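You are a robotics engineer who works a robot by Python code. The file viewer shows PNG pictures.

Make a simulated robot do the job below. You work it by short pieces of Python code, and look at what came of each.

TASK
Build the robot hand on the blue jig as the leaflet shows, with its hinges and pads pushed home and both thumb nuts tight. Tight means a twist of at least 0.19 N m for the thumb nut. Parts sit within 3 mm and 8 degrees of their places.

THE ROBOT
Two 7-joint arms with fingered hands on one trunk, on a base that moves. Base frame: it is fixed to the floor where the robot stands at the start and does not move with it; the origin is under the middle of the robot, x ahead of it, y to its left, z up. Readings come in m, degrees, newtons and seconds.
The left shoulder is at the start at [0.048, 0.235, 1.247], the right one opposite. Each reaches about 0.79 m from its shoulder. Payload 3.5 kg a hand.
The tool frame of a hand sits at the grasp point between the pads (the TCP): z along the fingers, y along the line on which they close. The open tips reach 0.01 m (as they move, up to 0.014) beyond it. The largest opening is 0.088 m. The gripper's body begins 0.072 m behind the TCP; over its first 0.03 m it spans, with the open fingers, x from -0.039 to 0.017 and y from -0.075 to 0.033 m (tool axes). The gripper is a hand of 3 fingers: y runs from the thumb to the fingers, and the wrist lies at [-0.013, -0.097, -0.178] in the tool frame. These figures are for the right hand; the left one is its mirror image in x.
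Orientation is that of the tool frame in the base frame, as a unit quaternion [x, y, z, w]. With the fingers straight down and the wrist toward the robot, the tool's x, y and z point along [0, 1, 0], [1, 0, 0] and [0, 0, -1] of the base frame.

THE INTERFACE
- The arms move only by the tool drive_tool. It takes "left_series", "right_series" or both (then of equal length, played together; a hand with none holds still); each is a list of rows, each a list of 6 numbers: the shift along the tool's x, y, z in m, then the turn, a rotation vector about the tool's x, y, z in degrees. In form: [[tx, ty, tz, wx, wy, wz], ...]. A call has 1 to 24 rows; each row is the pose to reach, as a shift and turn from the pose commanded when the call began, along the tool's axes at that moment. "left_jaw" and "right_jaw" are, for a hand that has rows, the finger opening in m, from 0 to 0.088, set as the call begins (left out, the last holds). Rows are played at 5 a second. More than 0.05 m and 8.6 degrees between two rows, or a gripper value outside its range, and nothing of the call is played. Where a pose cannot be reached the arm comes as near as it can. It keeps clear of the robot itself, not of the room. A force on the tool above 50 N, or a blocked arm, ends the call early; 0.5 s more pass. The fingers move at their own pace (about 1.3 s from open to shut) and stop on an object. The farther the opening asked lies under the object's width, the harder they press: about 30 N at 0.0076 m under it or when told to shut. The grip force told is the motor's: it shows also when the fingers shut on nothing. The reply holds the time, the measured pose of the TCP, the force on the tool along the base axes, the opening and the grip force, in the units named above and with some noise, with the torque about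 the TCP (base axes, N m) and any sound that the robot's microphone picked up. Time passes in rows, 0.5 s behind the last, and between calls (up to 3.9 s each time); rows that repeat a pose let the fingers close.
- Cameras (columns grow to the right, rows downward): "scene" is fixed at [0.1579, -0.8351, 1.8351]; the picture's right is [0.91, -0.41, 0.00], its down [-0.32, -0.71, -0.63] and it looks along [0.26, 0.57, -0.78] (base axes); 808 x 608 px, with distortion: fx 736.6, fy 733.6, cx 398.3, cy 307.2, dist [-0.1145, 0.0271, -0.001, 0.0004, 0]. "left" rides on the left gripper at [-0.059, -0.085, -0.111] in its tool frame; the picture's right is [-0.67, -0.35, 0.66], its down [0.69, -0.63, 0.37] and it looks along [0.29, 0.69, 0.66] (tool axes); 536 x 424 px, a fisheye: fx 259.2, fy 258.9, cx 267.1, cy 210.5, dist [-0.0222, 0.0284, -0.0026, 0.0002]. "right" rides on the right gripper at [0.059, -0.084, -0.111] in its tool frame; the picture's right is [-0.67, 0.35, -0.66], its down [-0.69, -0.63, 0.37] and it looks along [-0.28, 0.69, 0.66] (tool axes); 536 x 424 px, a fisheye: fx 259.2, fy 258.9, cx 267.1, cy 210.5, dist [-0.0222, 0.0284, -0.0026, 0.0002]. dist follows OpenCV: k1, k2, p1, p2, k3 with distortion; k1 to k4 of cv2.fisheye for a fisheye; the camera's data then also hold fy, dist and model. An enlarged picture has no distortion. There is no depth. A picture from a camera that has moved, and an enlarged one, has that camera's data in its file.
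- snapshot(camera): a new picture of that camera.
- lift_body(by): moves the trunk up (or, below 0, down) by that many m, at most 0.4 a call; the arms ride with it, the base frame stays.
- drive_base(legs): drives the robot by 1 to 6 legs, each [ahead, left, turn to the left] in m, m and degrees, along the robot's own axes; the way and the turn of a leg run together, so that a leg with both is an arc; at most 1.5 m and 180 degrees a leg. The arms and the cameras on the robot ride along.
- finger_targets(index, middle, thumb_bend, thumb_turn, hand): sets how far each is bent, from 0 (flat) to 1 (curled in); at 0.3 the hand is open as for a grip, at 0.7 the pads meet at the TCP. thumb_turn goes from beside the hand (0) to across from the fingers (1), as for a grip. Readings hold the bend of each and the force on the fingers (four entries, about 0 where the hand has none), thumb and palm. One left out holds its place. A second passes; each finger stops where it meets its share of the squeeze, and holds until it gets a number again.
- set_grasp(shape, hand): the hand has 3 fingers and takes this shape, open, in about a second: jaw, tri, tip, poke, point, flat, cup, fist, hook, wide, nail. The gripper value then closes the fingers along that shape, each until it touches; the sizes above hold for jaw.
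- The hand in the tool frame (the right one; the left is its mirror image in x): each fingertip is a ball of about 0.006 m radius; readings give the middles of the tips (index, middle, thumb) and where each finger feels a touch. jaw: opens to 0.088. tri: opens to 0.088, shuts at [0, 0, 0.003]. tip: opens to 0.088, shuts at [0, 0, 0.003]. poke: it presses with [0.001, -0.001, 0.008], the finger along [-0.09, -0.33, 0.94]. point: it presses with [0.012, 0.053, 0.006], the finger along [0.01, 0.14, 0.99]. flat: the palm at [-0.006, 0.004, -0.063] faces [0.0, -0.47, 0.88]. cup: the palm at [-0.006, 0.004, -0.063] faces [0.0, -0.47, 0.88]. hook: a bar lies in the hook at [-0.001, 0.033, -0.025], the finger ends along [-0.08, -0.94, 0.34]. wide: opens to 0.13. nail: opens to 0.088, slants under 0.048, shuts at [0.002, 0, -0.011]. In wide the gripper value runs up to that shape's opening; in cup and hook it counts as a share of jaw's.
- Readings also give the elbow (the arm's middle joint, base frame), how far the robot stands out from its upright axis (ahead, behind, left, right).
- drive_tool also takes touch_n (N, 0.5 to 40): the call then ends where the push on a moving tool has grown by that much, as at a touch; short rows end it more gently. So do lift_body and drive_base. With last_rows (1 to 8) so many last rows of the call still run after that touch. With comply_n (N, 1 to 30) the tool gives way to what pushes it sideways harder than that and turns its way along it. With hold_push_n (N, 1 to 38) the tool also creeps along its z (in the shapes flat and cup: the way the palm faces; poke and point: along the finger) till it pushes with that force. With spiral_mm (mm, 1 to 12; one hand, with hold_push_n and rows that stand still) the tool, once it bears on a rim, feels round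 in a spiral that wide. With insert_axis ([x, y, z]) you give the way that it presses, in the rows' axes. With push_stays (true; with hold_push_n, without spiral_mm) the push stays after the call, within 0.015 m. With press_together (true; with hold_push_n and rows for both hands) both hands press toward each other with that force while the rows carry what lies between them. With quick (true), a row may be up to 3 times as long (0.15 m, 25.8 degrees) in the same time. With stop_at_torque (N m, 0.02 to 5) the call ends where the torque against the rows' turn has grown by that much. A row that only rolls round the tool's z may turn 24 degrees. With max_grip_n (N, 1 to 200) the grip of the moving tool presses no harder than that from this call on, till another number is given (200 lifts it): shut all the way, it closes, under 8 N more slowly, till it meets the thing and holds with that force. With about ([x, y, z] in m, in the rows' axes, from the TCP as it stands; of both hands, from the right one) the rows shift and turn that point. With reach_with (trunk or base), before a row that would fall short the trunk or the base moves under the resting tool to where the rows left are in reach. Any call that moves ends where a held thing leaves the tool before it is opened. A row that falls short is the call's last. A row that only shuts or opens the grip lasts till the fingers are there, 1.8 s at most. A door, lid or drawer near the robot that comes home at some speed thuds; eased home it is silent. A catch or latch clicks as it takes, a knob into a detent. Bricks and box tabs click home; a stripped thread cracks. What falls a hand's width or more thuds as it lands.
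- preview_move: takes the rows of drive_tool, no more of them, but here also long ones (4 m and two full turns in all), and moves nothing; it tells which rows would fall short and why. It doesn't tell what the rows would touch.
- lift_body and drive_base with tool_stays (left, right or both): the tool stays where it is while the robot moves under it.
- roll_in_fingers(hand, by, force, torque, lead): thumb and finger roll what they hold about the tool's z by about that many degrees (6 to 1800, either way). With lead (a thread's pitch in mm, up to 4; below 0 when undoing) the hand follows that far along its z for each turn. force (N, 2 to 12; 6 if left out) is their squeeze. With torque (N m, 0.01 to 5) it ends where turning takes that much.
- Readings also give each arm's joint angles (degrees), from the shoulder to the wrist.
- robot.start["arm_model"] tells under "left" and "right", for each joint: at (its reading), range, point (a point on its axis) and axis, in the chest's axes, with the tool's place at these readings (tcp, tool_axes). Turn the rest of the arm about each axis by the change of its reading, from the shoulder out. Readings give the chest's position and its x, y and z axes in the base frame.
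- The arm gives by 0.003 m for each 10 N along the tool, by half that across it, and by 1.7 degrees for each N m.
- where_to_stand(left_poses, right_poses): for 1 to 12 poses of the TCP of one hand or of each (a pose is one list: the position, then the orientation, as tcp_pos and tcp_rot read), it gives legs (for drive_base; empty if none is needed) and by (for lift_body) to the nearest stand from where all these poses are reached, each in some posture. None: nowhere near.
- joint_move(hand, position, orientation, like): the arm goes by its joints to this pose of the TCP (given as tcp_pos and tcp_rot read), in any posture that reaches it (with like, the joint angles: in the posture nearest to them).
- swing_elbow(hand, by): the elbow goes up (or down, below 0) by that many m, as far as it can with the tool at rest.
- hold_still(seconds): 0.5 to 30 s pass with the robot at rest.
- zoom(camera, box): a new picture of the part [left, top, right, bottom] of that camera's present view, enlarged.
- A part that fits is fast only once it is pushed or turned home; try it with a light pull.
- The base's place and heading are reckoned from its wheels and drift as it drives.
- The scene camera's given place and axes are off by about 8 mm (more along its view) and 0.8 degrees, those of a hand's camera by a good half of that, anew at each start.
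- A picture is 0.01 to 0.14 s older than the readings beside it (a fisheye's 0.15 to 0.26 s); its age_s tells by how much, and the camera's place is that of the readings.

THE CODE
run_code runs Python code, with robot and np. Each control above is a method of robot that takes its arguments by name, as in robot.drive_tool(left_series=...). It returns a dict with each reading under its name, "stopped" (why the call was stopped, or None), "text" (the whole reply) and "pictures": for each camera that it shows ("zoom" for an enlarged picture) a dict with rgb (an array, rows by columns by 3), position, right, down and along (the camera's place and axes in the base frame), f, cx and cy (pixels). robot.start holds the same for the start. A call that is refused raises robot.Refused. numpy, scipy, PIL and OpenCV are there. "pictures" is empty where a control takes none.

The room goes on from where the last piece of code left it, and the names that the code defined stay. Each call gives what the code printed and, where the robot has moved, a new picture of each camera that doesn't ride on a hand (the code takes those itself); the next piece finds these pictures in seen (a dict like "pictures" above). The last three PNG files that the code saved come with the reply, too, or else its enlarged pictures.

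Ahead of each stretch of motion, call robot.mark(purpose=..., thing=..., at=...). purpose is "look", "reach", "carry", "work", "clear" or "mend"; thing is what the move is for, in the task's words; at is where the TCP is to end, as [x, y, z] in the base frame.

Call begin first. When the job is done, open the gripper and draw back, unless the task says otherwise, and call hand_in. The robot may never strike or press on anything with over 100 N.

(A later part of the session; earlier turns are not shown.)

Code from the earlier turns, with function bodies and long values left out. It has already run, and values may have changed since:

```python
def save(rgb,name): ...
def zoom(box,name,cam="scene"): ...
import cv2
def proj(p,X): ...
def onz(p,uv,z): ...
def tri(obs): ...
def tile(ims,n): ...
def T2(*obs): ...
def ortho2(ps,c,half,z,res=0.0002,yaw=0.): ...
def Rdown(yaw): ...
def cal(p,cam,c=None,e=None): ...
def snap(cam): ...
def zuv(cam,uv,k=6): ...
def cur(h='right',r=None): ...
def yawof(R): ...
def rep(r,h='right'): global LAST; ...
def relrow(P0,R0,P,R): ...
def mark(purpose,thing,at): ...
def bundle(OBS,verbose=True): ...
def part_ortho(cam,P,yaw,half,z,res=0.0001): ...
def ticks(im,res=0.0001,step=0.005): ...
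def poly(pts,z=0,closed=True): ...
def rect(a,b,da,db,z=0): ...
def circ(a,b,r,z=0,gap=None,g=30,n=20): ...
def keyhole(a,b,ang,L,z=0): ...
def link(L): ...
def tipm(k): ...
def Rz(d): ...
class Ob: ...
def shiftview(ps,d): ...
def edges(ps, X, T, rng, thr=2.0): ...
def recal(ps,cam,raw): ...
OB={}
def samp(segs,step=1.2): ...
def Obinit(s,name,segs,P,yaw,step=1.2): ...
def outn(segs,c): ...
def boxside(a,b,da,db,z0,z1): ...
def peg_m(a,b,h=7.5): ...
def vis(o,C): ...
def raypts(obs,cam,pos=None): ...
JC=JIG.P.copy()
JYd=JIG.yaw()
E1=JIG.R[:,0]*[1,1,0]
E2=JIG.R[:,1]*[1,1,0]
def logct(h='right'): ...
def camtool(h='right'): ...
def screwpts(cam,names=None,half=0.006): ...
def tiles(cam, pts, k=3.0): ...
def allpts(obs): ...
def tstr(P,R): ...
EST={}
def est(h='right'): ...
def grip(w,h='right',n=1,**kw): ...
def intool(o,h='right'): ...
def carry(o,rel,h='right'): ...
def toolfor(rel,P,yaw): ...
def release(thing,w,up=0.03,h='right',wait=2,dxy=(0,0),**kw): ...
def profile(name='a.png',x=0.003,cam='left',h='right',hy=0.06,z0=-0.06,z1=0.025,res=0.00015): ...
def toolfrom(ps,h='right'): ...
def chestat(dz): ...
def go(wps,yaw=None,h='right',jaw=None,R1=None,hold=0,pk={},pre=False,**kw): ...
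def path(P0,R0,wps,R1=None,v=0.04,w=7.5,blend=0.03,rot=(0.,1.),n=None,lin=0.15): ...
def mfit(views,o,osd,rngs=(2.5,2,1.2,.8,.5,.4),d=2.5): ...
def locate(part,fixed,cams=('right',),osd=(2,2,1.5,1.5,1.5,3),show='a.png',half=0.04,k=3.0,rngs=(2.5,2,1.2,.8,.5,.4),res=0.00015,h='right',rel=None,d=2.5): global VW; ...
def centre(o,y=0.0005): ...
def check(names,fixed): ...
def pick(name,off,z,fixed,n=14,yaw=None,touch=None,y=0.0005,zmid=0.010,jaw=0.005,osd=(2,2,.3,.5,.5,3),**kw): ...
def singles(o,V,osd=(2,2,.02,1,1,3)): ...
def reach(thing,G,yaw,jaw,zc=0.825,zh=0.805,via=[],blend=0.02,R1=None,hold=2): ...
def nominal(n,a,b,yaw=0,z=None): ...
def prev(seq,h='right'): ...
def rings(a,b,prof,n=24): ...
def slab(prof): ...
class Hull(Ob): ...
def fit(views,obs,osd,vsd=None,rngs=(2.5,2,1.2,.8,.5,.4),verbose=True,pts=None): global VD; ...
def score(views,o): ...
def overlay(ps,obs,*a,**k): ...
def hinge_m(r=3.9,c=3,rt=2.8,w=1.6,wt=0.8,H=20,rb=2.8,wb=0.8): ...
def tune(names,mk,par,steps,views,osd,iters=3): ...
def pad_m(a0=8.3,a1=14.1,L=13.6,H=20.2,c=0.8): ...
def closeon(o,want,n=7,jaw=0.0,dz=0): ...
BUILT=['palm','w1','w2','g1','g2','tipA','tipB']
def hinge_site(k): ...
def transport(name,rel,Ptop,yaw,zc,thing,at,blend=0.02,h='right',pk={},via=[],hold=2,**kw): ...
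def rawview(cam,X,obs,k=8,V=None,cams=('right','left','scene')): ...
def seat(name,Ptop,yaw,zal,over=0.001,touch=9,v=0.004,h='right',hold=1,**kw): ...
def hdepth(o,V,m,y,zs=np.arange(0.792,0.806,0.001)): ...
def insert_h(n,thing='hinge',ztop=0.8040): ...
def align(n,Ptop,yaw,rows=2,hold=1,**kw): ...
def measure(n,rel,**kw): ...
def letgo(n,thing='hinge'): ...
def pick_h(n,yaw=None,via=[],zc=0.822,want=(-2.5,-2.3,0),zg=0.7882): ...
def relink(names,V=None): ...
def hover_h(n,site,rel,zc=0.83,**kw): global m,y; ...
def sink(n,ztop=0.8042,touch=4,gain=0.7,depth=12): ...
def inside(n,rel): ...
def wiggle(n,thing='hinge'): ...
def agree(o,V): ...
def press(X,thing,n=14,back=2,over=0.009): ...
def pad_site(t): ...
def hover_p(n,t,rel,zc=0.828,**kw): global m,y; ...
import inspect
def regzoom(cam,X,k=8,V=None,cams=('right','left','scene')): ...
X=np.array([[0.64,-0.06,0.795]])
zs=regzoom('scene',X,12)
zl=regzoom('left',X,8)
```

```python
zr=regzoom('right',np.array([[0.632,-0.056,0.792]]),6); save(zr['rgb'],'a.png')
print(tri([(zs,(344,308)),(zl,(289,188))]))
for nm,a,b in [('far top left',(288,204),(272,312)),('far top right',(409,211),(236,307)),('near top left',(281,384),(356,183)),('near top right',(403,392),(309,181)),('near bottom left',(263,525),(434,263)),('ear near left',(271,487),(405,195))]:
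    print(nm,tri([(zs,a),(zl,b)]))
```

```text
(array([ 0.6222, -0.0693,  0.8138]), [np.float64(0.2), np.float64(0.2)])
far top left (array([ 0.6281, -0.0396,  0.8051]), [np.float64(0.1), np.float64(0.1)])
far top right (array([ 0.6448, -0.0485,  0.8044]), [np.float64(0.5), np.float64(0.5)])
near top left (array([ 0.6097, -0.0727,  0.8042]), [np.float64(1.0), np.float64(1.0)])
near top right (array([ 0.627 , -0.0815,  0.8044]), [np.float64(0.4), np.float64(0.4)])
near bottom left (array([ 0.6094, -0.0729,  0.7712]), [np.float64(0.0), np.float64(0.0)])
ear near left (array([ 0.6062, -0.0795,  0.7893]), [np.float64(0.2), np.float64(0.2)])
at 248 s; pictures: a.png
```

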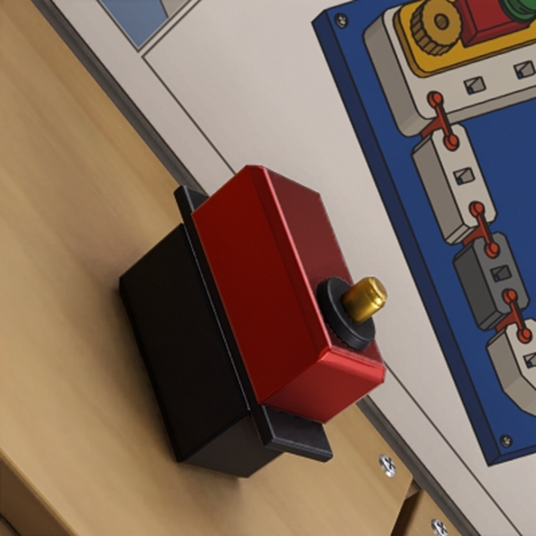

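```python
def servo(L=40,Wd=20,H=34.5,ez=-14.3,et=2.5,eL=54,sa=10,br=7.3,bh=2.2,sr=3,sh=9.5,c=0.8):
    body=slab([(0,-L/2+c,L/2-c,-Wd/2+c,Wd/2-c),(-c,-L/2,L/2,-Wd/2,Wd/2),(-H+c,-L/2,L/2,-Wd/2,Wd/2),(-H,-L/2+c,L/2-c,-Wd/2+c,Wd/2-c)])
    ear=slab([(ez,-eL/2,eL/2,-Wd/2,Wd/2),(ez-et,-eL/2,eL/2,-Wd/2,Wd/2)])
    sh_=rings(sa,0,[(0,sr),(sh-1,sr),(sh,sr-1)]); boss=rings(sa,0,[(0,br),(bh,br)])
    return [body,ear,sh_,boss]
SV=Hull('servo',servo(),[0.6274,-0.0605,0.8045],-119.1); OB['servo']=SV
VS=[[zr],[zl],[zs]]
fit(VS,[SV],[(1,1,.7,.3,.3,2)],[[.5,.5,.5,.02,.02,.02],[.5,.5,.5,.02,.02,.02],None],rngs=(1.5,1,.7,.5))
def draw(z,obs):
    im=z['rgb'].copy()
    for o in obs:
        o.look(z['position'])
        for u,w in proj(z,(o.P+o.X@o.R.T)[vis(o,z['position'])]): cv2.circle(im,(int(round(u)),int(round(w))),1,(0,255,0),-1)
    return im
save(np.hstack([draw(zr,[SV]),draw(zl,[SV]),draw(zs,[SV])[60:596,100:636]]),'a.png')
```

```text
servo: P=[ 0.6271 -0.0605  0.8051] yaw=-118.87 up=[-0.003  0.001  1.   ] jig(a,b,yaw)=(158.52,-81.75,-131.60) sd [0.14 0.21 0.28 0.16 0.17 0.21] in [114, 98, 119] / 147
 view 0 [ 0.1  -0.08 -0.12 -0.    0.   -0.  ] in 114 screws 0 / 0
 view 1 [ 0.22  0.23 -0.07  0.   -0.    0.  ] in 98 screws 0 / 0
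at 248 s; pictures: a.png
```

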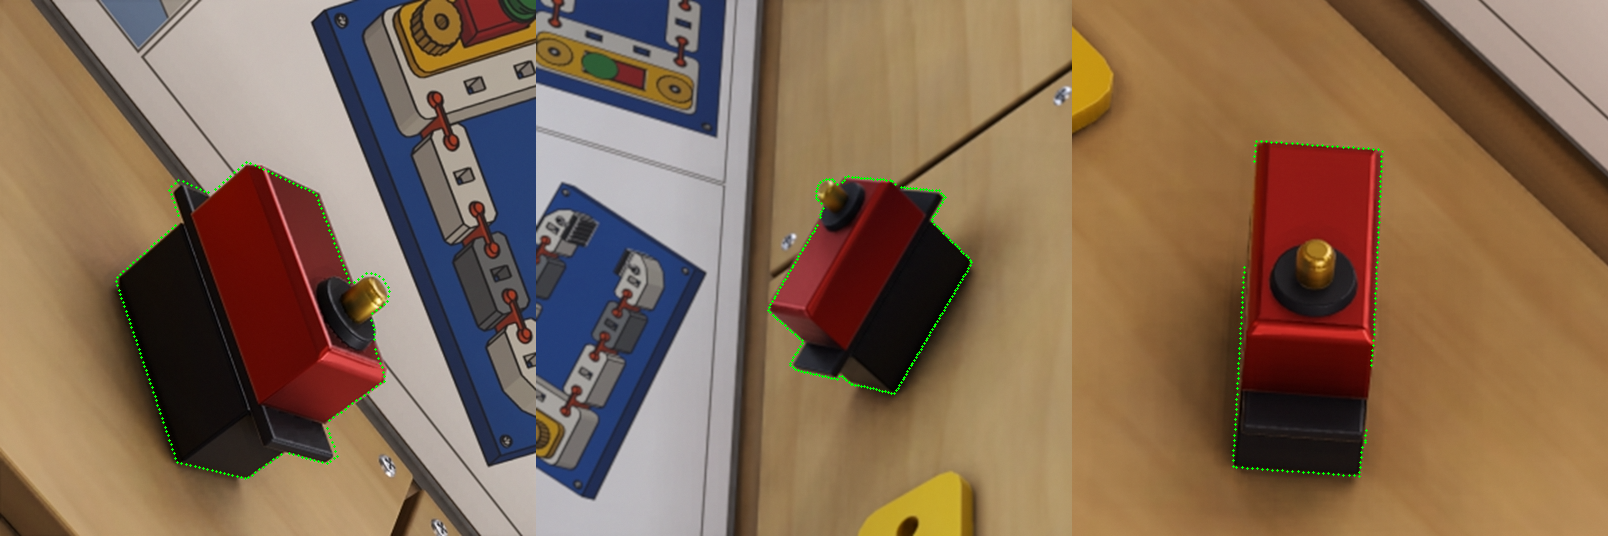

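```python
VS=fit(VS,[SV],[(1,1,.7,.3,.3,2)],[[.5,.5,.5,.02,.02,.02],[.5,.5,.5,.02,.02,.02],None],rngs=(.7,.5))
sp_=tune(['servo'],servo,dict(L=40,Wd=20,H=34.5,ez=-14.3,et=2.5,eL=54,sa=10,sr=3,sh=9.5,c=0.8),dict(L=.4,Wd=.3,H=.4,ez=.4,et=.4,eL=.5,sa=.3,sr=.15,sh=.4,c=.3),VS,(.5,.5,.5,.2,.2,1),iters=4)
SV=OB['servo']; print(SV)
Xp=np.array([[0.603,0.052,0.774]])
pr_=regzoom('right',Xp,4); pl_=regzoom('left',Xp,3.5); ps_=regzoom('scene',Xp,10)
ims=[ticks(ortho2([p],Xp[0],(0.03,0.065),0.774,res=0.0001,yaw=np.radians(JYd))[0]) for p in (pr_,pl_,ps_)]
save(np.vstack(ims),'a.png')
```

```text
servo: P=[ 0.6272 -0.0604  0.8051] yaw=-118.88 up=[-0.004  0.003  1.   ] jig(a,b,yaw)=(158.57,-81.68,-131.61) sd [0.14 0.21 0.28 0.17 0.17 0.21] in [114, 74, 119] / 146
 view 0 [ 0.1  -0.02 -0.12 -0.    0.   -0.  ] in 114 screws 0 / 0
 view 1 [-0.07 -0.05  0.02 -0.    0.   -0.  ] in 74 screws 0 / 0
0.633 {'L': 39.6, 'Wd': 20.3, 'H': 34.9, 'ez': -13.9, 'et': 2.5, 'eL': 54, 'sa': 10.3, 'sr': 2.85, 'sh': 9.1, 'c': 0.8}
0.662 {'L': 39.2, 'Wd': 20.3, 'H': 34.9, 'ez': -13.9, 'et': 2.5, 'eL': 54, 'sa': 10.6, 'sr': 2.7, 'sh': 8.7, 'c': 0.8}
0.71 {'L': 39.4, 'Wd': 20.15, 'H': 34.9, 'ez': -13.9, 'et': 2.5, 'eL': 53.75, 'sa': 10.6, 'sr': 2.7, 'sh': 8.5, 'c': 0.8}
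0.71 {'L': 39.4, 'Wd': 20.15, 'H': 34.9, 'ez': -13.9, 'et': 2.5, 'eL': 53.75, 'sa': 10.6, 'sr': 2.7, 'sh': 8.5, 'c': 0.8}
servo: P=[ 0.627  -0.0606  0.8055] yaw=-118.97 up=[-0.005  0.005  1.   ] jig(a,b,yaw)=(158.36,-81.81,-131.70)
at 248 s; pictures: a.png
```

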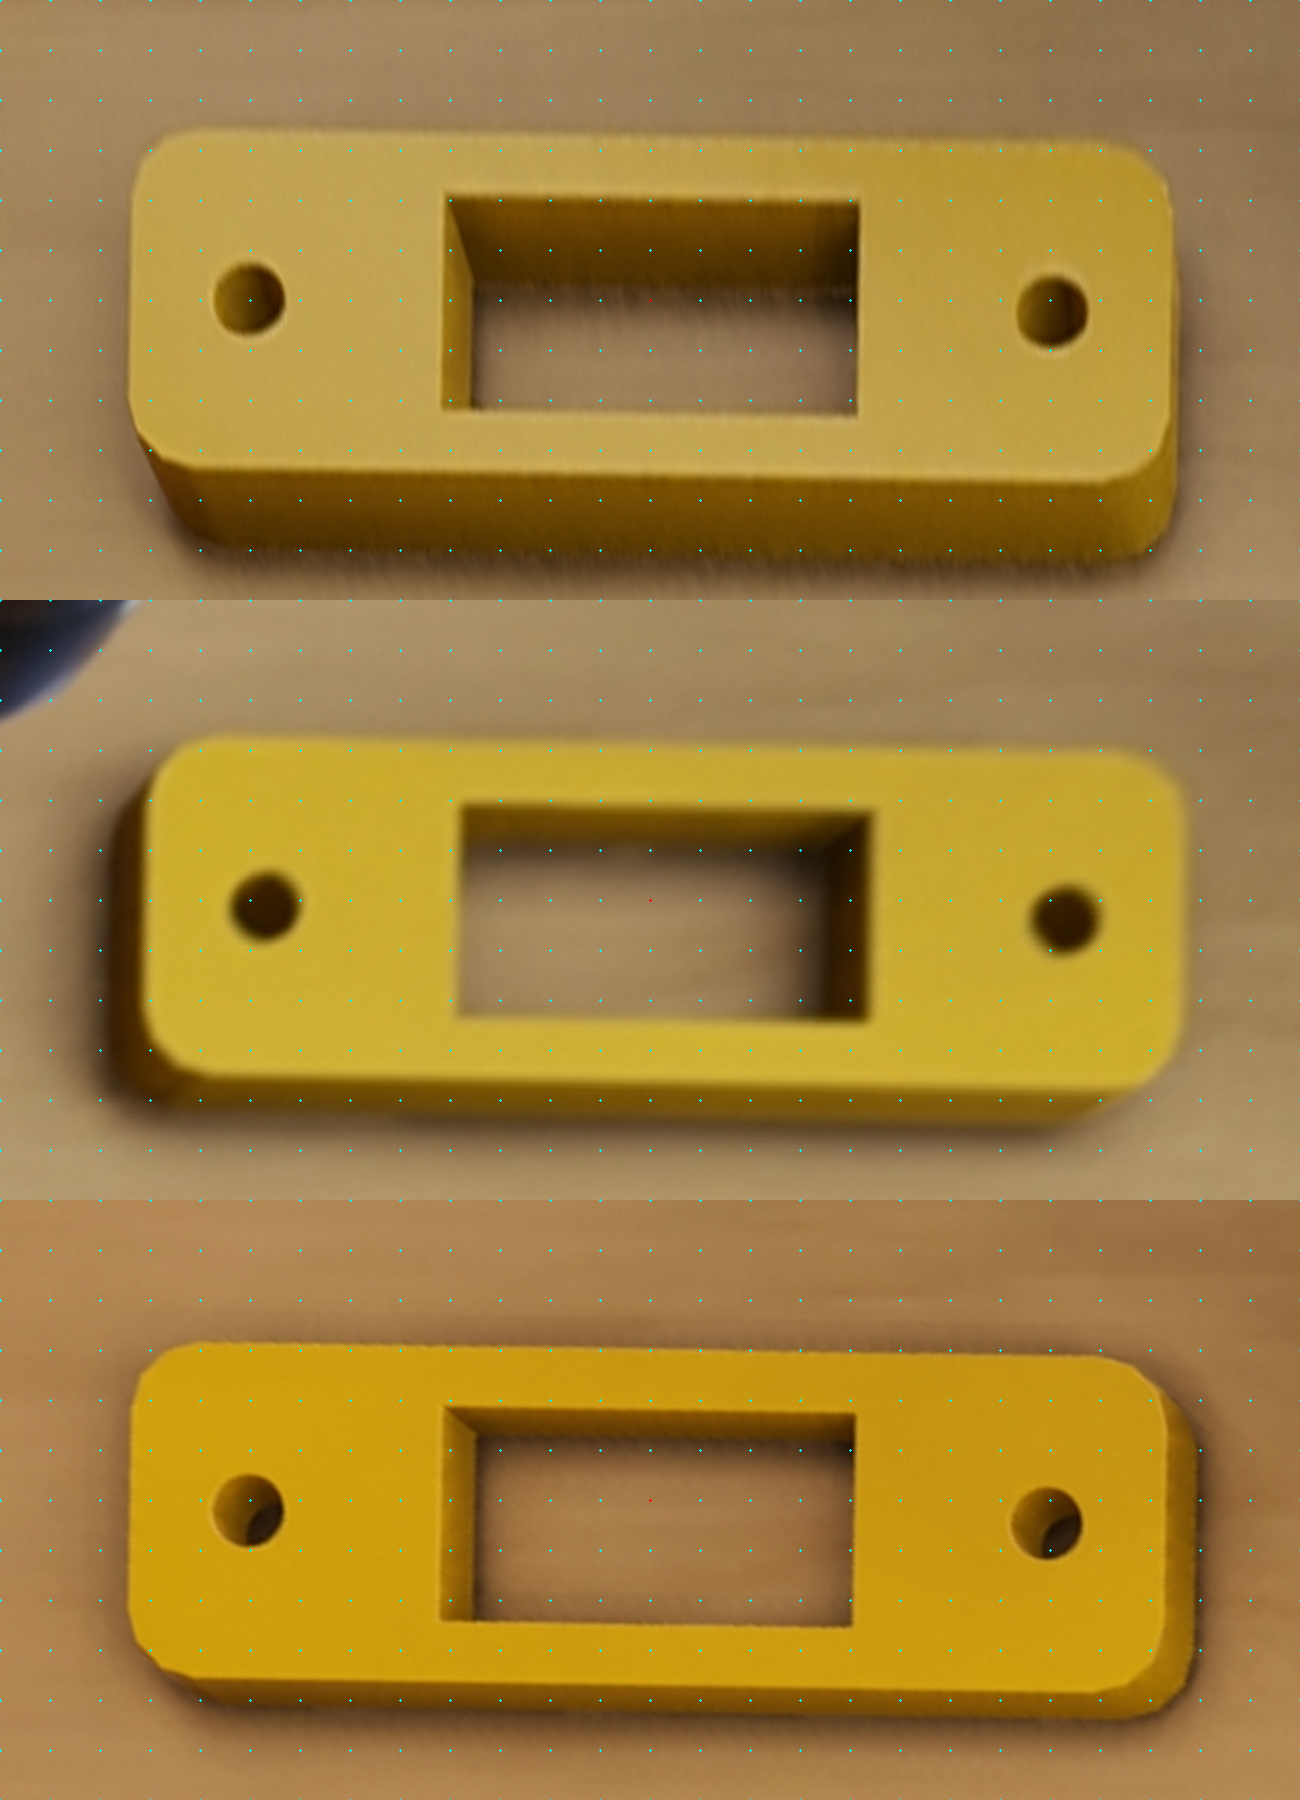

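```python
def rrect(da,db,r,z=0,n=3):
    pts=[]
    for (i,j,t0) in [(1,1,0),(-1,1,90),(-1,-1,180),(1,-1,270)]:
        for t in np.radians(np.linspace(t0,t0+90,n+1)): pts.append((i*(da/2-r)+r*np.cos(t),j*(db/2-r)+r*np.sin(t)))
    return poly(pts,z)
PL=Ob('plate',rrect(33.8,104,7)+rect(0,0,21.4,41.4)+circ(0,40,3.6)+circ(0,-40,3.6)+outn(rrect(33.8,104,7,-5),(0,0)),[0.6017,0.0517,0.775],JYd-0.9); OB['plate']=PL
fit([[pr_],[pl_],[ps_]],[PL],[(1,1,.7,.2,.2,1)],[[.5,.5,.5,.02,.02,.02],[.5,.5,.5,.02,.02,.02],None],rngs=(1.5,1,.7,.5))
SV=Hull('servo',servo(L=39.8,Wd=20,H=35,ez=-14,sa=10.3,sr=2.85,sh=8.8),SV.P,SV.yaw()); SV.P[2]=0.8052; OB['servo']=SV
yw=SV.yaw()+90; R=Rdown(yw); G=SV.P-R@np.array([-0.001,-0.001,0]); G[2]=0.8015; print(G,yw)
S=OB['palm'].w((8.4,0,0)); print(OB['palm'],S,(S-JC)@np.c_[E1,E2]*1000)
prev([(np.r_[G[:2],0.84],yw),(G,yw),(np.r_[G[:2],0.84],yw),(np.r_[S[:2],0.84],JYd+90),(np.r_[S[:2],0.804],JYd+90)])
mark('reach','servo',G); P0,_=est()
r=go([P0+[0.01,0.003,0.028],np.r_[G[:2],0.838]],yw,pk=dict(blend=0.02,rot=(0.1,0.9)))
r=rep(robot.set_grasp(shape='jaw',hand='right'))
V=locate(SV,[PL,OB['tipA'],OB['g2'],OB['w2'],OB['palm']],cams=('right','left','scene'),osd=(1,1,.3,.3,.3,1),half=0.04,k=3,d=1)
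print(intool(SV)[0]*1000)
```

```text
plate: P=[0.6011 0.0512 0.7745] yaw=11.79 up=[0.002 0.    1.   ] jig(a,b,yaw)=(157.79,32.97,-0.94) sd [0.12 0.22 0.27 0.06 0.08 0.08] in [362, 306, 335] / 578
 view 0 [-0.36 -0.07 -0.02  0.    0.    0.  ] in 362 screws 0 / 0
 view 1 [-0.22  0.46  0.01  0.    0.    0.  ] in 306 screws 0 / 0
[ 0.6284 -0.0602  0.8015] -28.9679762400403
palm: P=[0.4368 0.0619 0.791 ] yaw=102.66 up=[0.001 0.001 1.   ] jig(a,b,yaw)=(-0.20,79.59,89.93) [0.4349 0.0701 0.791 ] [-0.1896 87.9949]
9 every row is in reach
right fingertips at the last pose, as now bent (base frame): [[0.436, 0.068, 0.801], [0.447, 0.068, 0.842], [0.434, 0.065, 0.837]]
t=250.1 P=[ 0.6285 -0.0608  0.8372] yaw=-29.14 z=[-0.004 -0.009 -1.   ] F=[0.0, 0.4, 0.2] T=[0.02, 0.0, -0.03] w=0.0001 g=0.0 q=[37.3, 8.8, -28.5, 92.1, 34.6, -132.3, 120.2] stop=None
  > right joints allow a turn about the tool's z of: [40.0, -210.0]
t=251.0 P=[ 0.6285 -0.0608  0.8373] yaw=-29.08 z=[ 0.003 -0.01  -1.   ] F=[0.8, -0.5, 0.3] T=[-0.02, 0.03, 0.0] w=0.0799 g=0.2 q=[37.3, 8.9, -28.6, 92.2, 34.5, -132.2, 120.2] stop=None
 view 0 [-0.01  0.26  0.09  0.1  -0.01 -0.04] in 623 screws 4 / 5
 view 1 [ 0.42  0.49  0.99 -0.11  0.05  0.02] in 854 screws 9 / 11
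 view 2 [-0.    0.1  -0.12 -0.01 -0.01  0.01] in 502 screws 10 / 14
tool P=[ 0.6295 -0.0606  0.8386] yaw=-29.09 z=[ 0.001 -0.007 -1.   ]
servo: P=[ 0.627  -0.0606  0.8057] yaw=-118.79 up=[-0.003  0.003  1.   ] jig(a,b,yaw)=(158.35,-81.85,-131.52) sd [0.06 0.08 0.07 0.19 0.17 0.21] in [86, 112, 76] / 147
[-1.0463 -2.3069 32.9213]
at 251 s; pictures: scene, a.png
```

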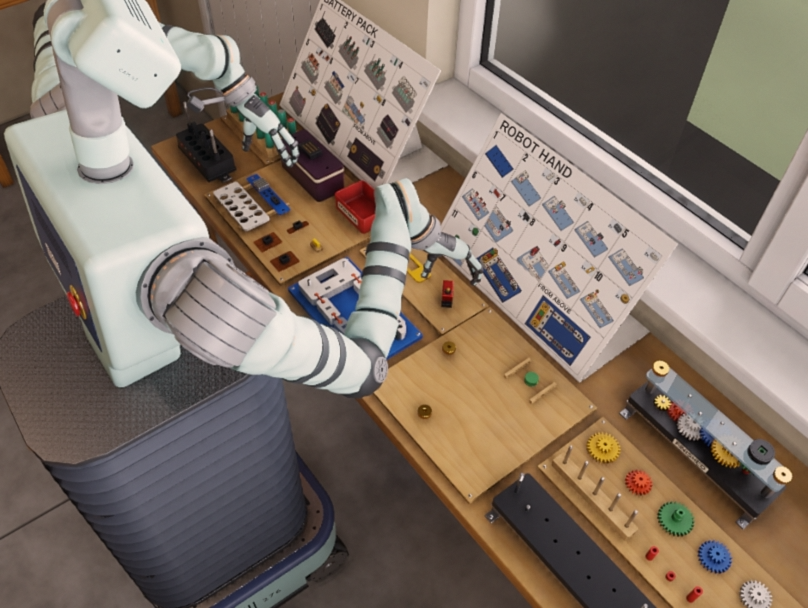

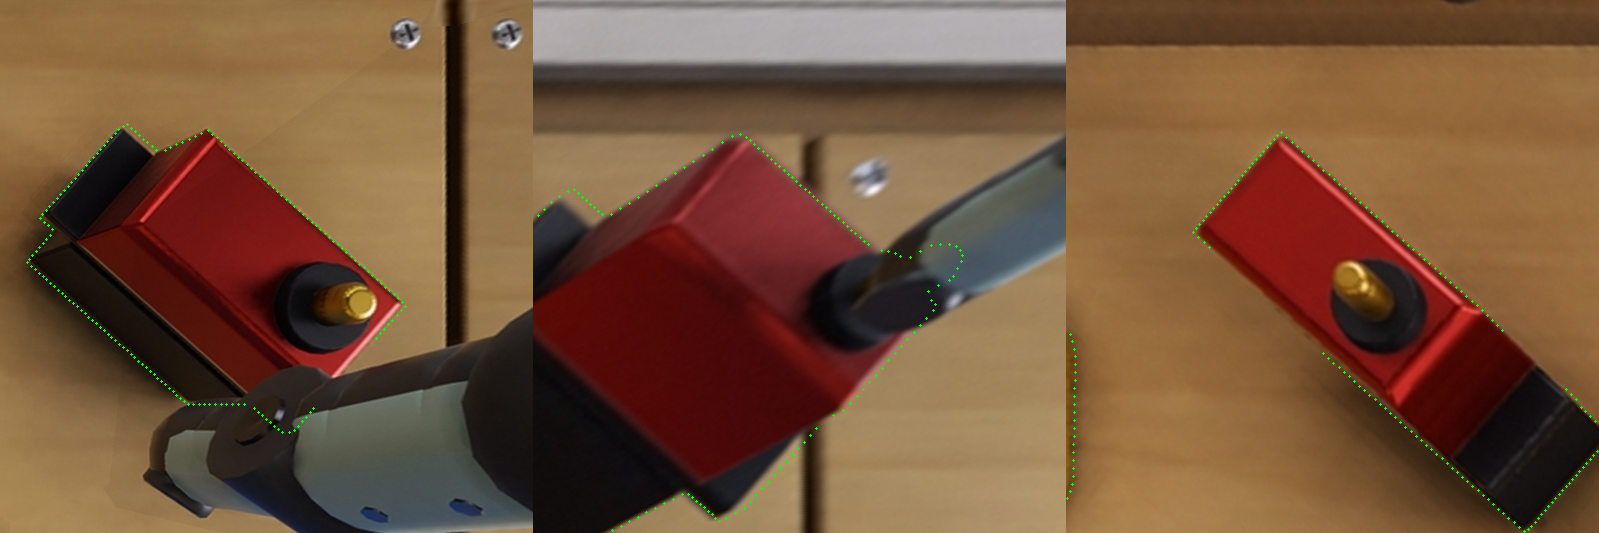

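```python
yw=SV.yaw()+90; R=Rdown(yw); G=SV.P-R@np.array([-0.001,-0.0003,0]); G[2]=0.802
r=go([G+[0,0,0.012],G],yw,jaw=0.036,pk=dict(v=0.012,blend=0.004),hold=2)
FX=[PL,OB['tipA'],OB['g2'],OB['w2'],OB['palm']]
V=locate(None,FX+[SV],cams=('right','left','scene'),k=3); print(intool(SV)[0]*1000,yawof(est()[1])-SV.yaw(), r['right_fingertips'])
r=closeon(SV,(-1,-0.8,0),n=14)
V=locate(SV,FX,cams=('right','left','scene'),osd=(1.5,1.5,.5,2,2,3),half=0.04,k=3,d=1); rel=intool(SV); print(rel[0]*1000,yawof(est()[1])-SV.yaw())
```

```text
t=252.7 P=[ 0.6269 -0.0609  0.8002] yaw=-29.08 z=[ 0.005 -0.001 -1.   ] F=[-0.8, -0.4, -0.2] T=[0.0, -0.01, 0.0] w=0.0354 g=0.0 q=[36.2, 10.7, -32.7, 88.0, 31.2, -123.4, 120.2] stop=None
  > right joints allow a turn about the tool's z of: [50.0, -190.0]
 view 0 [-1.18  1.18  1.7   0.09  0.04 -0.05] in 542 screws 2 / 4
 view 1 [ 0.57  0.46  1.07 -0.11  0.07  0.03] in 1021 screws 8 / 11
 view 2 [-0.    0.13 -0.16 -0.01 -0.01  0.01] in 553 screws 11 / 13
tool P=[ 0.6286 -0.0601  0.8012] yaw=-29.16 z=[ 0.003 -0.001 -1.   ]
[-1.2267 -1.1512 -4.5054] 89.62384357671658 [[0.0053, 0.0242, 0.0025], [-0.0094, 0.024, 0.0026], [-0.0005, -0.0251, 0.0029]]
t=254.2 P=[ 0.6268 -0.0608  0.8001] yaw=-29.08 z=[ 0.005 -0.001 -1.   ] F=[0.3, 0.2, -0.8] T=[0.03, -0.01, -0.07] w=0.0145 g=13.5 q=[36.2, 10.7, -32.7, 88.0, 31.2, -123.4, 120.2] stop=None
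  > right joints allow a turn about the tool's z of: [50.0, -190.0]
  tips [[0.0053, 0.0137, 0.0034], [-0.0097, 0.0142, 0.0023], [0.0007, -0.0139, 0.0021]] ff [10.0, 4.2, 0.0, 0.0, 14.1, 0.1] touch [[0.0049, 0.0091, 0.0037], [-0.01, 0.0099, 0.0026], [0.0006, -0.0106, 0.0031]]
 view 0 [-0.85  1.15  1.79  0.1   0.16 -0.03] in 466 screws 2 / 4
 view 1 [ 0.67  0.48  1.18 -0.1   0.09  0.02] in 914 screws 8 / 11
 view 2 [ 0.01  0.13 -0.16 -0.01 -0.01  0.01] in 464 screws 11 / 13
tool P=[ 0.6286 -0.06    0.8011] yaw=-29.13 z=[ 0.001 -0.001 -1.   ]
servo: P=[ 0.6265 -0.0603  0.8053] yaw=-117.53 up=[-0.005  0.012  1.   ] jig(a,b,yaw)=(157.96,-81.47,-130.26) sd [0.08 0.1  0.07 0.28 0.2  0.25] in [117, 116, 54] / 154
[-1.3399 -1.6595 -4.157 ] 88.4028594545224
at 254 s; pictures: scene, a.png
```

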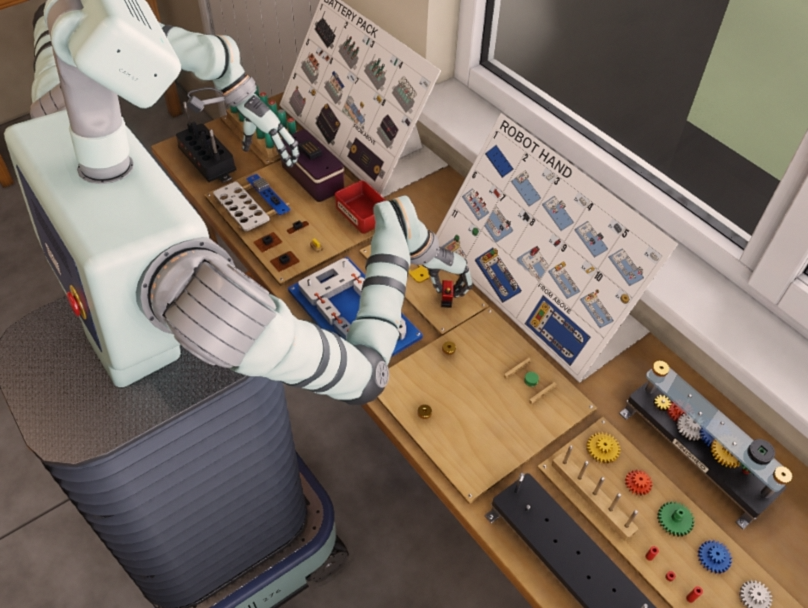

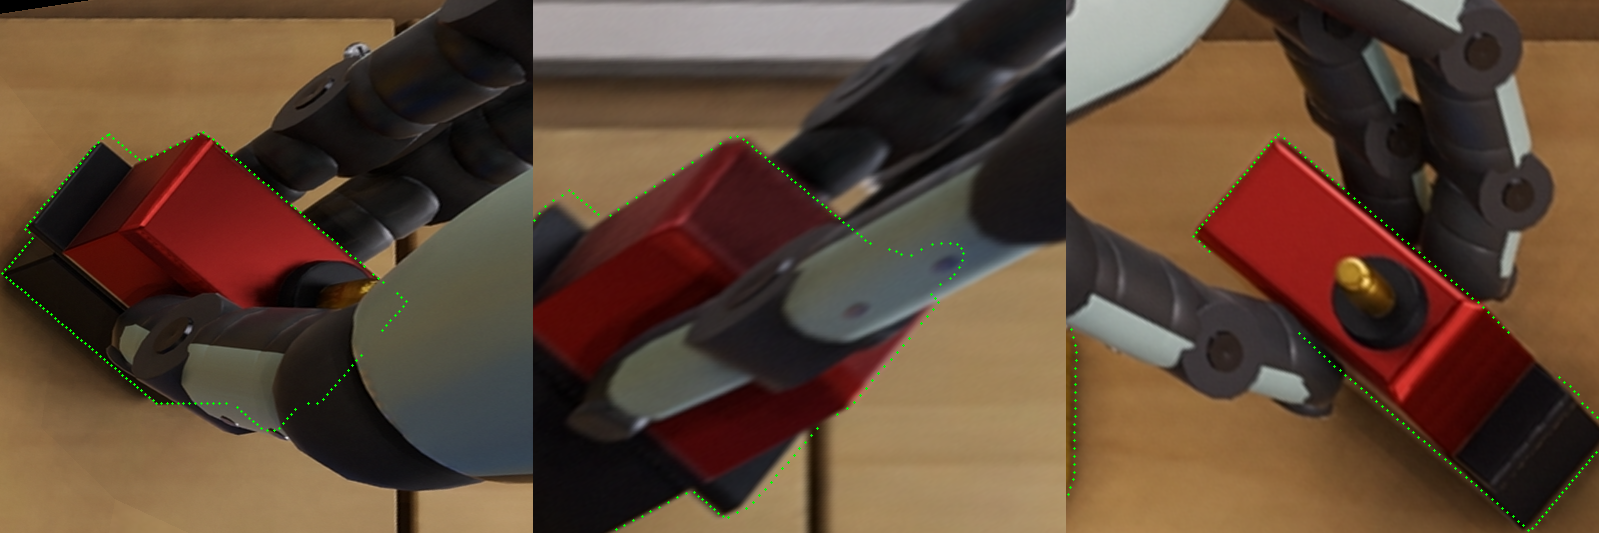

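```python
SV=Hull('servo',servo(L=39.8,Wd=20,H=35,ez=-14,sa=10.3,sr=2.85,sh=8.8,eL=53.6),SV.P,0); SV.R=est()[1]@rel[1]; OB['servo']=SV
def svsite():
    p=OB['palm']; return p.w((8.4,0,0)),p.yaw()-90
m,y=svsite()
r=transport('servo',rel,np.r_[m[:2],0.833],y,0.848,'servo',np.r_[m[:2],0.804],hold=3,pk=dict(w=8.2,rot=(0.11,0.88)))
def measure2(n,rel,H,fixed=None,half=0.045,**kw):
    o=OB[n]; V=locate(o,[OB[k] for k in (fixed or BUILT)],cams=('right','left','scene'),rel=rel,**dict(dict(osd=(1.5,1.5,1,3,3,3),half=half,d=1.2,res=0.00016,k=4,show='b.png'),**kw)); agree(o,V)
    e=o.w((0,0,-H))-m; print('bottom off by a,b',round(e@E1*1000,2),round(e@E2*1000,2),'yaw',round((o.yaw()-y+180)%360-180,2),'z',round(o.w((0,0,-H))[2],4)); return e
measure2('servo',rel,35); relink(['palm']); print(OB['palm'].segs[:0], [ (s[0],s[1]) for s in OB['palm'].segs if abs(s[0][0]-8.4)<12 and abs(s[0][1])<22][:8])
```

```text
t=259.1 P=[0.4297 0.0712 0.8303] yaw=101.34 z=[-0.002 -0.002 -1.   ] F=[0.0, 1.4, 0.1] T=[0.01, 0.01, -0.02] w=0.0142 g=14.0 q=[48.4, 27.9, -59.7, 106.6, 79.9, -73.6, 6.1] stop=None
  > right joints allow a turn about the tool's z of: [100.0, -240.0]
 view 0 [-0.1  -2.98  1.35  0.07  0.06  0.02] in 631 screws 5 / 5
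 view 1 [ 0.48  0.4   0.88 -0.12  0.03  0.03] in 533 screws 7 / 9
 view 2 [-0.09  0.07 -0.12 -0.   -0.01  0.  ] in 296 screws 11 / 12
tool P=[0.4298 0.0712 0.8309] yaw=101.32 z=[-0.003 -0.003 -1.   ]
servo: P=[0.4313 0.0701 0.8353] yaw=13.42 up=[-0.028  0.001  1.   ] jig(a,b,yaw)=(-3.68,88.76,0.68) sd [0.09 0.16 0.06 0.37 0.24 0.23] in [79, 106, 56] / 196
per view da,db,score [[-0.0, 0.08, 87.75], [0.03, -0.01, 105.43], [-0.02, 0.15, 51.64]]
bottom off by a,b -2.56 0.5 yaw 0.75 z 0.8003
palm: P=[0.4372 0.062  0.791 ] yaw=102.53 up=[0.001 0.001 1.   ] jig(a,b,yaw)=(0.29,79.62,89.80) sd [0.03 0.03 0.03 0.04 0.04 0.05] in [293, 241, 296] / 431
[] [(array([18.5, 20.5,  0. ]), array([ 18.5, -20.5,   0. ])), (array([ 18.5, -20.5,   0. ]), array([ -2.5, -20.5,   0. ])), (array([ -2.5, -20.5,   0. ]), array([-2.5, 20.5,  0. ])), (array([-2.5, 20.5,  0. ]), array([18.5, 20.5,  0. ]))]
at 259 s; pictures: scene, b.png
```

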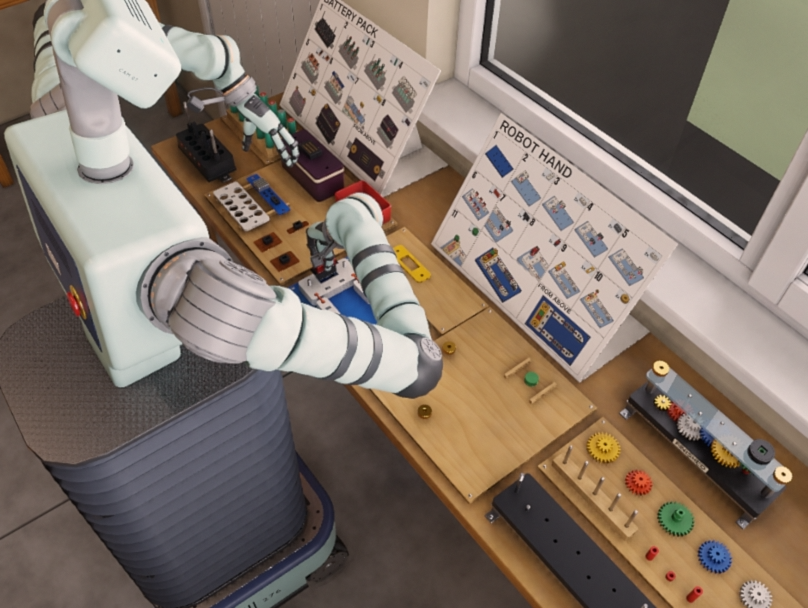

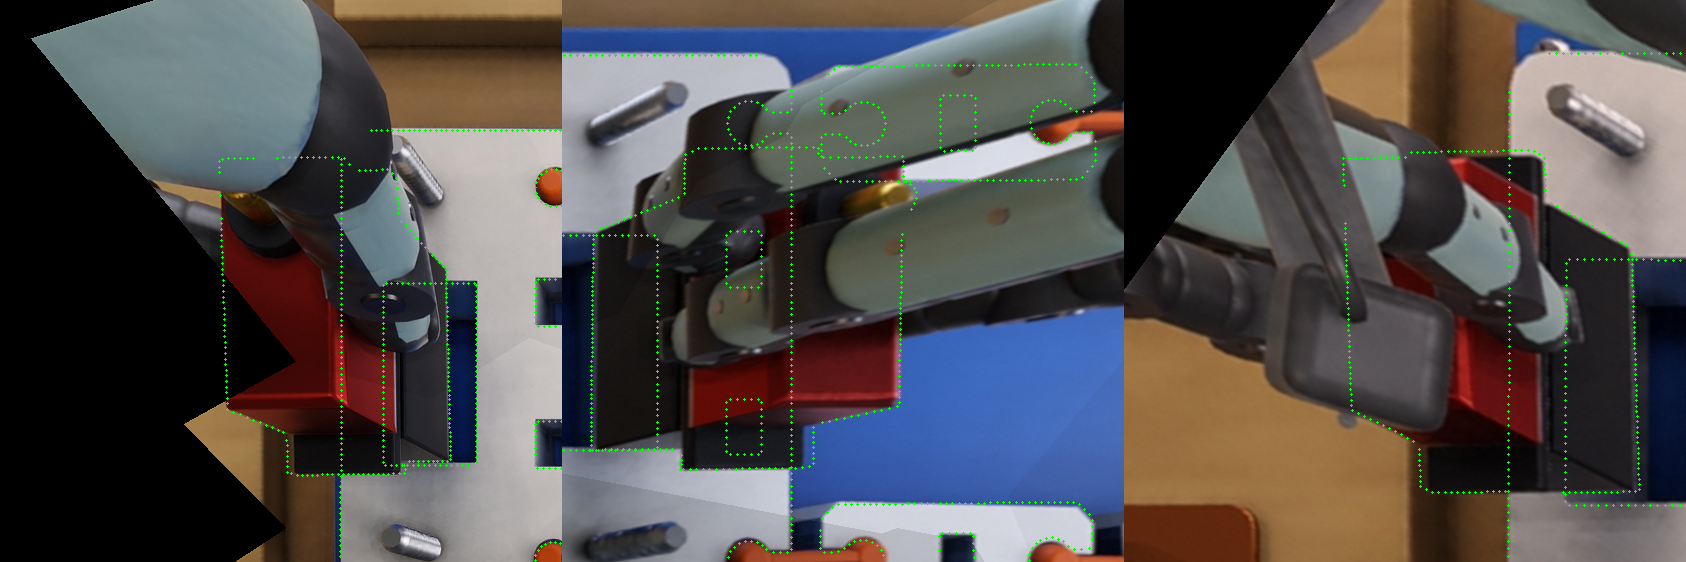

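```python
V=VW; p=OB['palm']
V=fit(V,[OB[k] for k in BUILT],[None]*7,[[1,1,1,.1,.1,.1],[1,1,1,.1,.1,.1],[.2,.2,.2,.01,.01,.01]],rngs=(1,.6,.4),verbose=2)
PK=Ob('pocket',rect(0,0,41,21),p.w((8,0,0)),p.yaw()-90); fit(V,[PK],[(.5,.5,.02,.02,.02,.3)],rngs=(1,.6,.4))
save(tile([overlay(v,[PK,p],PK.P,0.04,0.791,res=0.00013) for v in V],3),'a.png'); fit(V,[SV],[(.5,.5,.5,1,1,1)],rngs=(.8,.5,.4))
```

```text
view 0 [-0.05 -0.1   0.1   0.02 -0.    0.02] in 744 screws 0 / 0
 view 1 [-0.49 -0.15  0.18  0.02 -0.02  0.06] in 645 screws 0 / 0
 view 2 [ 0.01 -0.01 -0.   -0.   -0.   -0.  ] in 425 screws 0 / 0
pocket: P=[0.4355 0.0698 0.791 ] yaw=12.53 up=[0. 0. 1.] jig(a,b,yaw)=(0.30,87.62,-0.20) sd [0.07 0.05 0.02 0.02 0.02 0.19] in [58, 57, 68] / 102
servo: P=[0.4313 0.07   0.8354] yaw=13.46 up=[-0.026  0.001  1.   ] jig(a,b,yaw)=(-3.76,88.75,0.73) sd [0.08 0.14 0.07 0.33 0.22 0.23] in [82, 107, 51] / 195
at 259 s; pictures: a.png
```

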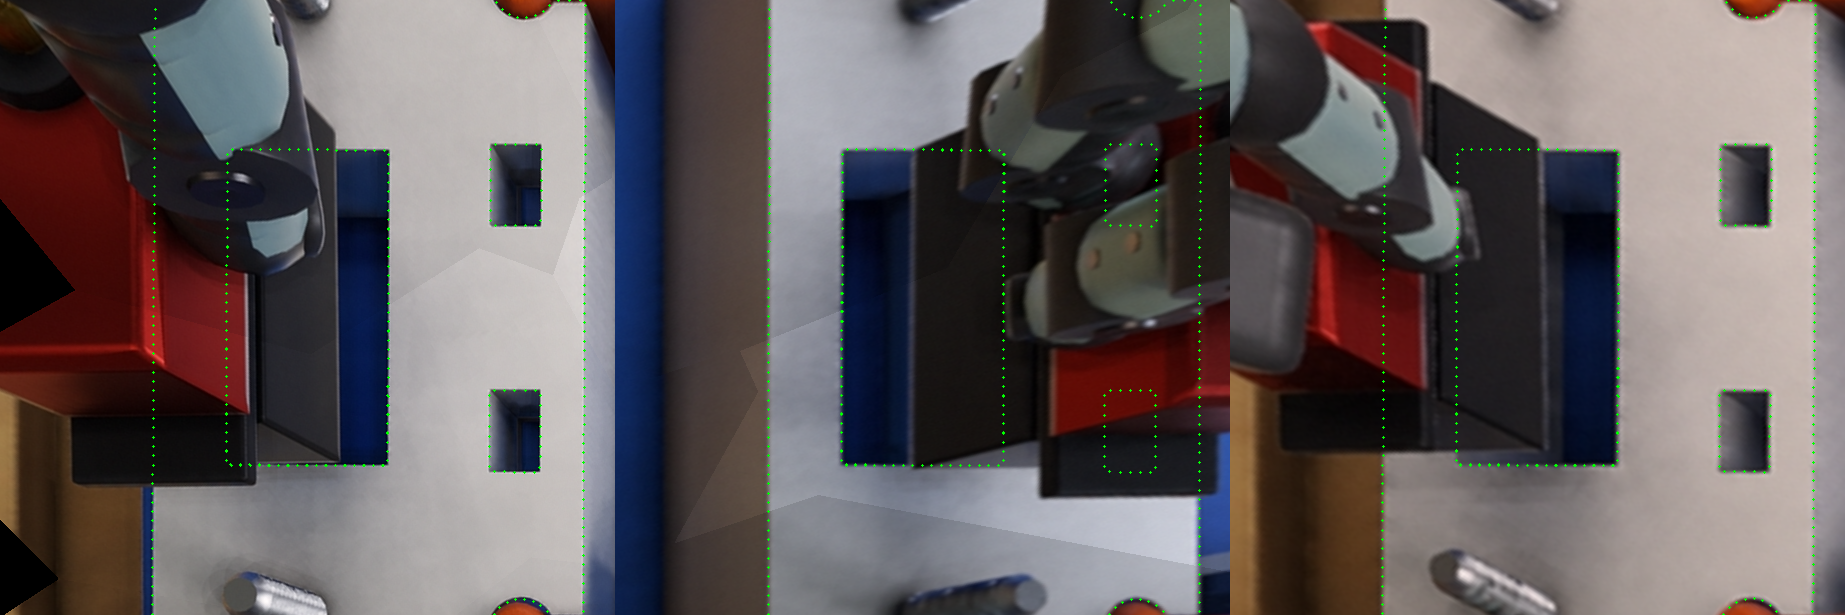

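```python
m,y=PK.P.copy(),PK.yaw()
rel=align('servo',np.r_[m[:2],0.8288],y,hold=3); e=measure2('servo',rel,35)
```

```text
t=260.2 P=[0.4359 0.0705 0.8241] yaw=100.53 z=[-0.03  -0.005 -1.   ] F=[-0.5, -0.7, -0.6] T=[0.02, -0.02, 0.01] w=0.0142 g=14.0 q=[48.0, 27.8, -59.3, 104.5, 81.2, -72.5, 4.4] stop=None
  > right joints allow a turn about the tool's z of: [100.0, -240.0]
 view 0 [-0.35 -2.15 -0.08  0.08  0.17 -0.07] in 713 screws 5 / 5
 view 1 [ 0.38  0.35  0.87 -0.13  0.03  0.02] in 625 screws 9 / 9
 view 2 [-0.    0.08 -0.15 -0.   -0.   -0.  ] in 481 screws 11 / 15
tool P=[0.4347 0.0707 0.8244] yaw=100.49 z=[-0.03  -0.002 -1.   ]
servo: P=[0.4364 0.0696 0.8287] yaw=12.39 up=[0.009 0.007 1.   ] jig(a,b,yaw)=(1.13,87.24,-0.34) sd [0.08 0.12 0.06 0.29 0.21 0.2 ] in [118, 114, 94] / 196
per view da,db,score [[0.06, 0.02, 123.26], [0.02, -0.03, 109.68], [-0.13, -0.14, 92.4]]
bottom off by a,b 0.47 -0.54 yaw -0.14 z 0.7937
at 260 s; pictures: scene, b.png
```

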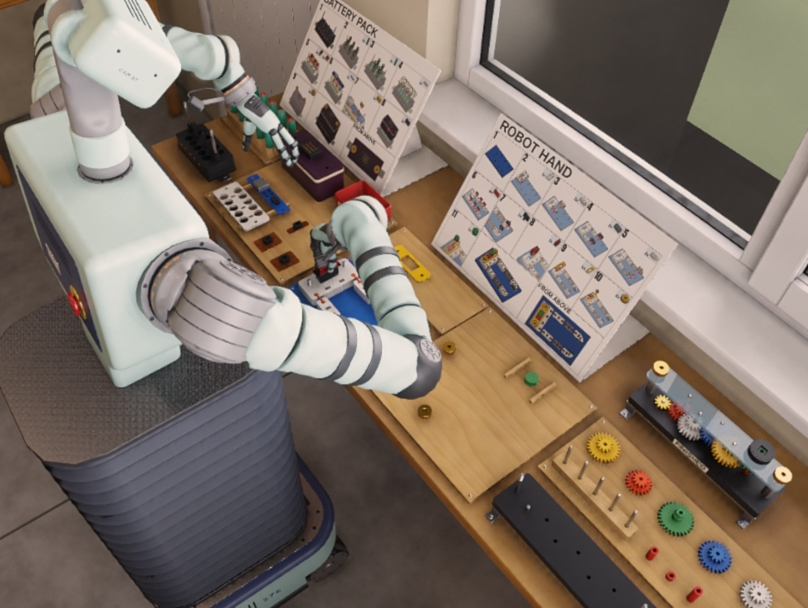

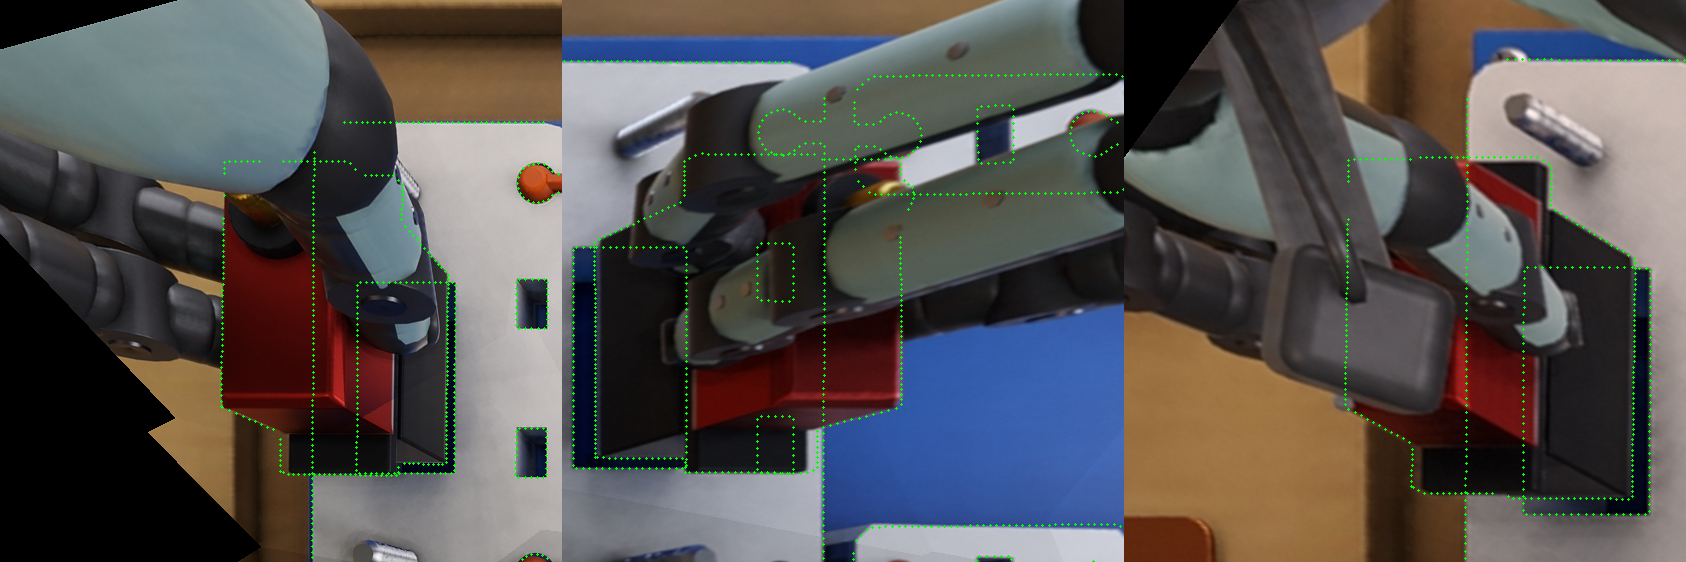

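```python
def sink2(n,ztop,H,touch=5,gain=0.8,step=0.004,first=0.0005):
    o=OB[n]; rel=intool(o); P,R=est(); e=(o.w((0,0,-H))-m)*[1,1,0]*gain; dz=o.P[2]-ztop; dy=((y-o.yaw()+180)%360-180)*gain
    R1=Rz(dy)@R; c=o.P-P; e=e+(Rz(dy)@c-c)*[1,1,0]
    rows=[relrow(P,R,P-e-[0,0,z],R1) for z in np.linspace(first,dz,int(np.ceil(dz/step))+1)]
    r=rep(robot.drive_tool(right_series=rows,touch_n=touch)); EST['right']=None; print(r['right_finger forces']); return rel
rel=sink2('servo',0.8055,33)
e=measure2('servo',rel,35,osd=(1.5,1.5,2,3,3,3))
```

```text
t=262.4 P=[0.4345 0.0711 0.8035] yaw=100.53 z=[-0.028 -0.005 -1.   ] F=[1.4, 0.1, 2.3] T=[0.05, 0.0, 0.01] w=0.0142 g=13.7 q=[46.3, 26.9, -60.1, 101.8, 79.4, -70.1, 1.2] stop=stopped in row 7 (right hand): the force on the tool changed by as much as was asked; the commanded pose now lies on the row's line, as far along as the tool got
  > right joints allow a turn about the tool's z of: [100.0, -230.0]
  > stopped in row 7 (right hand): the force on the tool changed by as much as was asked; the commanded pose now lies on the row's line, as far along as the tool got
[10.8, 4.3, 0.1, 0.1, 14.7, 0.1]
 view 0 [ 1.13 -1.72 -0.84 -0.07  0.03 -0.07] in 570 screws 5 / 5
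 view 1 [ 0.69  0.89  0.32 -0.17  0.06  0.03] in 544 screws 9 / 10
 view 2 [-0.07 -0.    0.06 -0.   -0.    0.  ] in 368 screws 11 / 13
tool P=[0.4345 0.0714 0.8038] yaw=100.51 z=[-0.029 -0.004 -1.   ]
servo: P=[0.4361 0.0697 0.8081] yaw=12.31 up=[-0.002 -0.053  0.999] jig(a,b,yaw)=(0.87,87.33,-0.43) sd [0.1  0.15 0.11 0.54 0.37 0.28] in [84, 64, 38] / 192
per view da,db,score [[0.4, -0.01, 73.08], [0.04, -0.05, 63.78], [-0.67, -2.04, 49.38]]
bottom off by a,b 1.05 1.51 yaw -0.22 z 0.7731
at 262 s; pictures: scene, b.png
```

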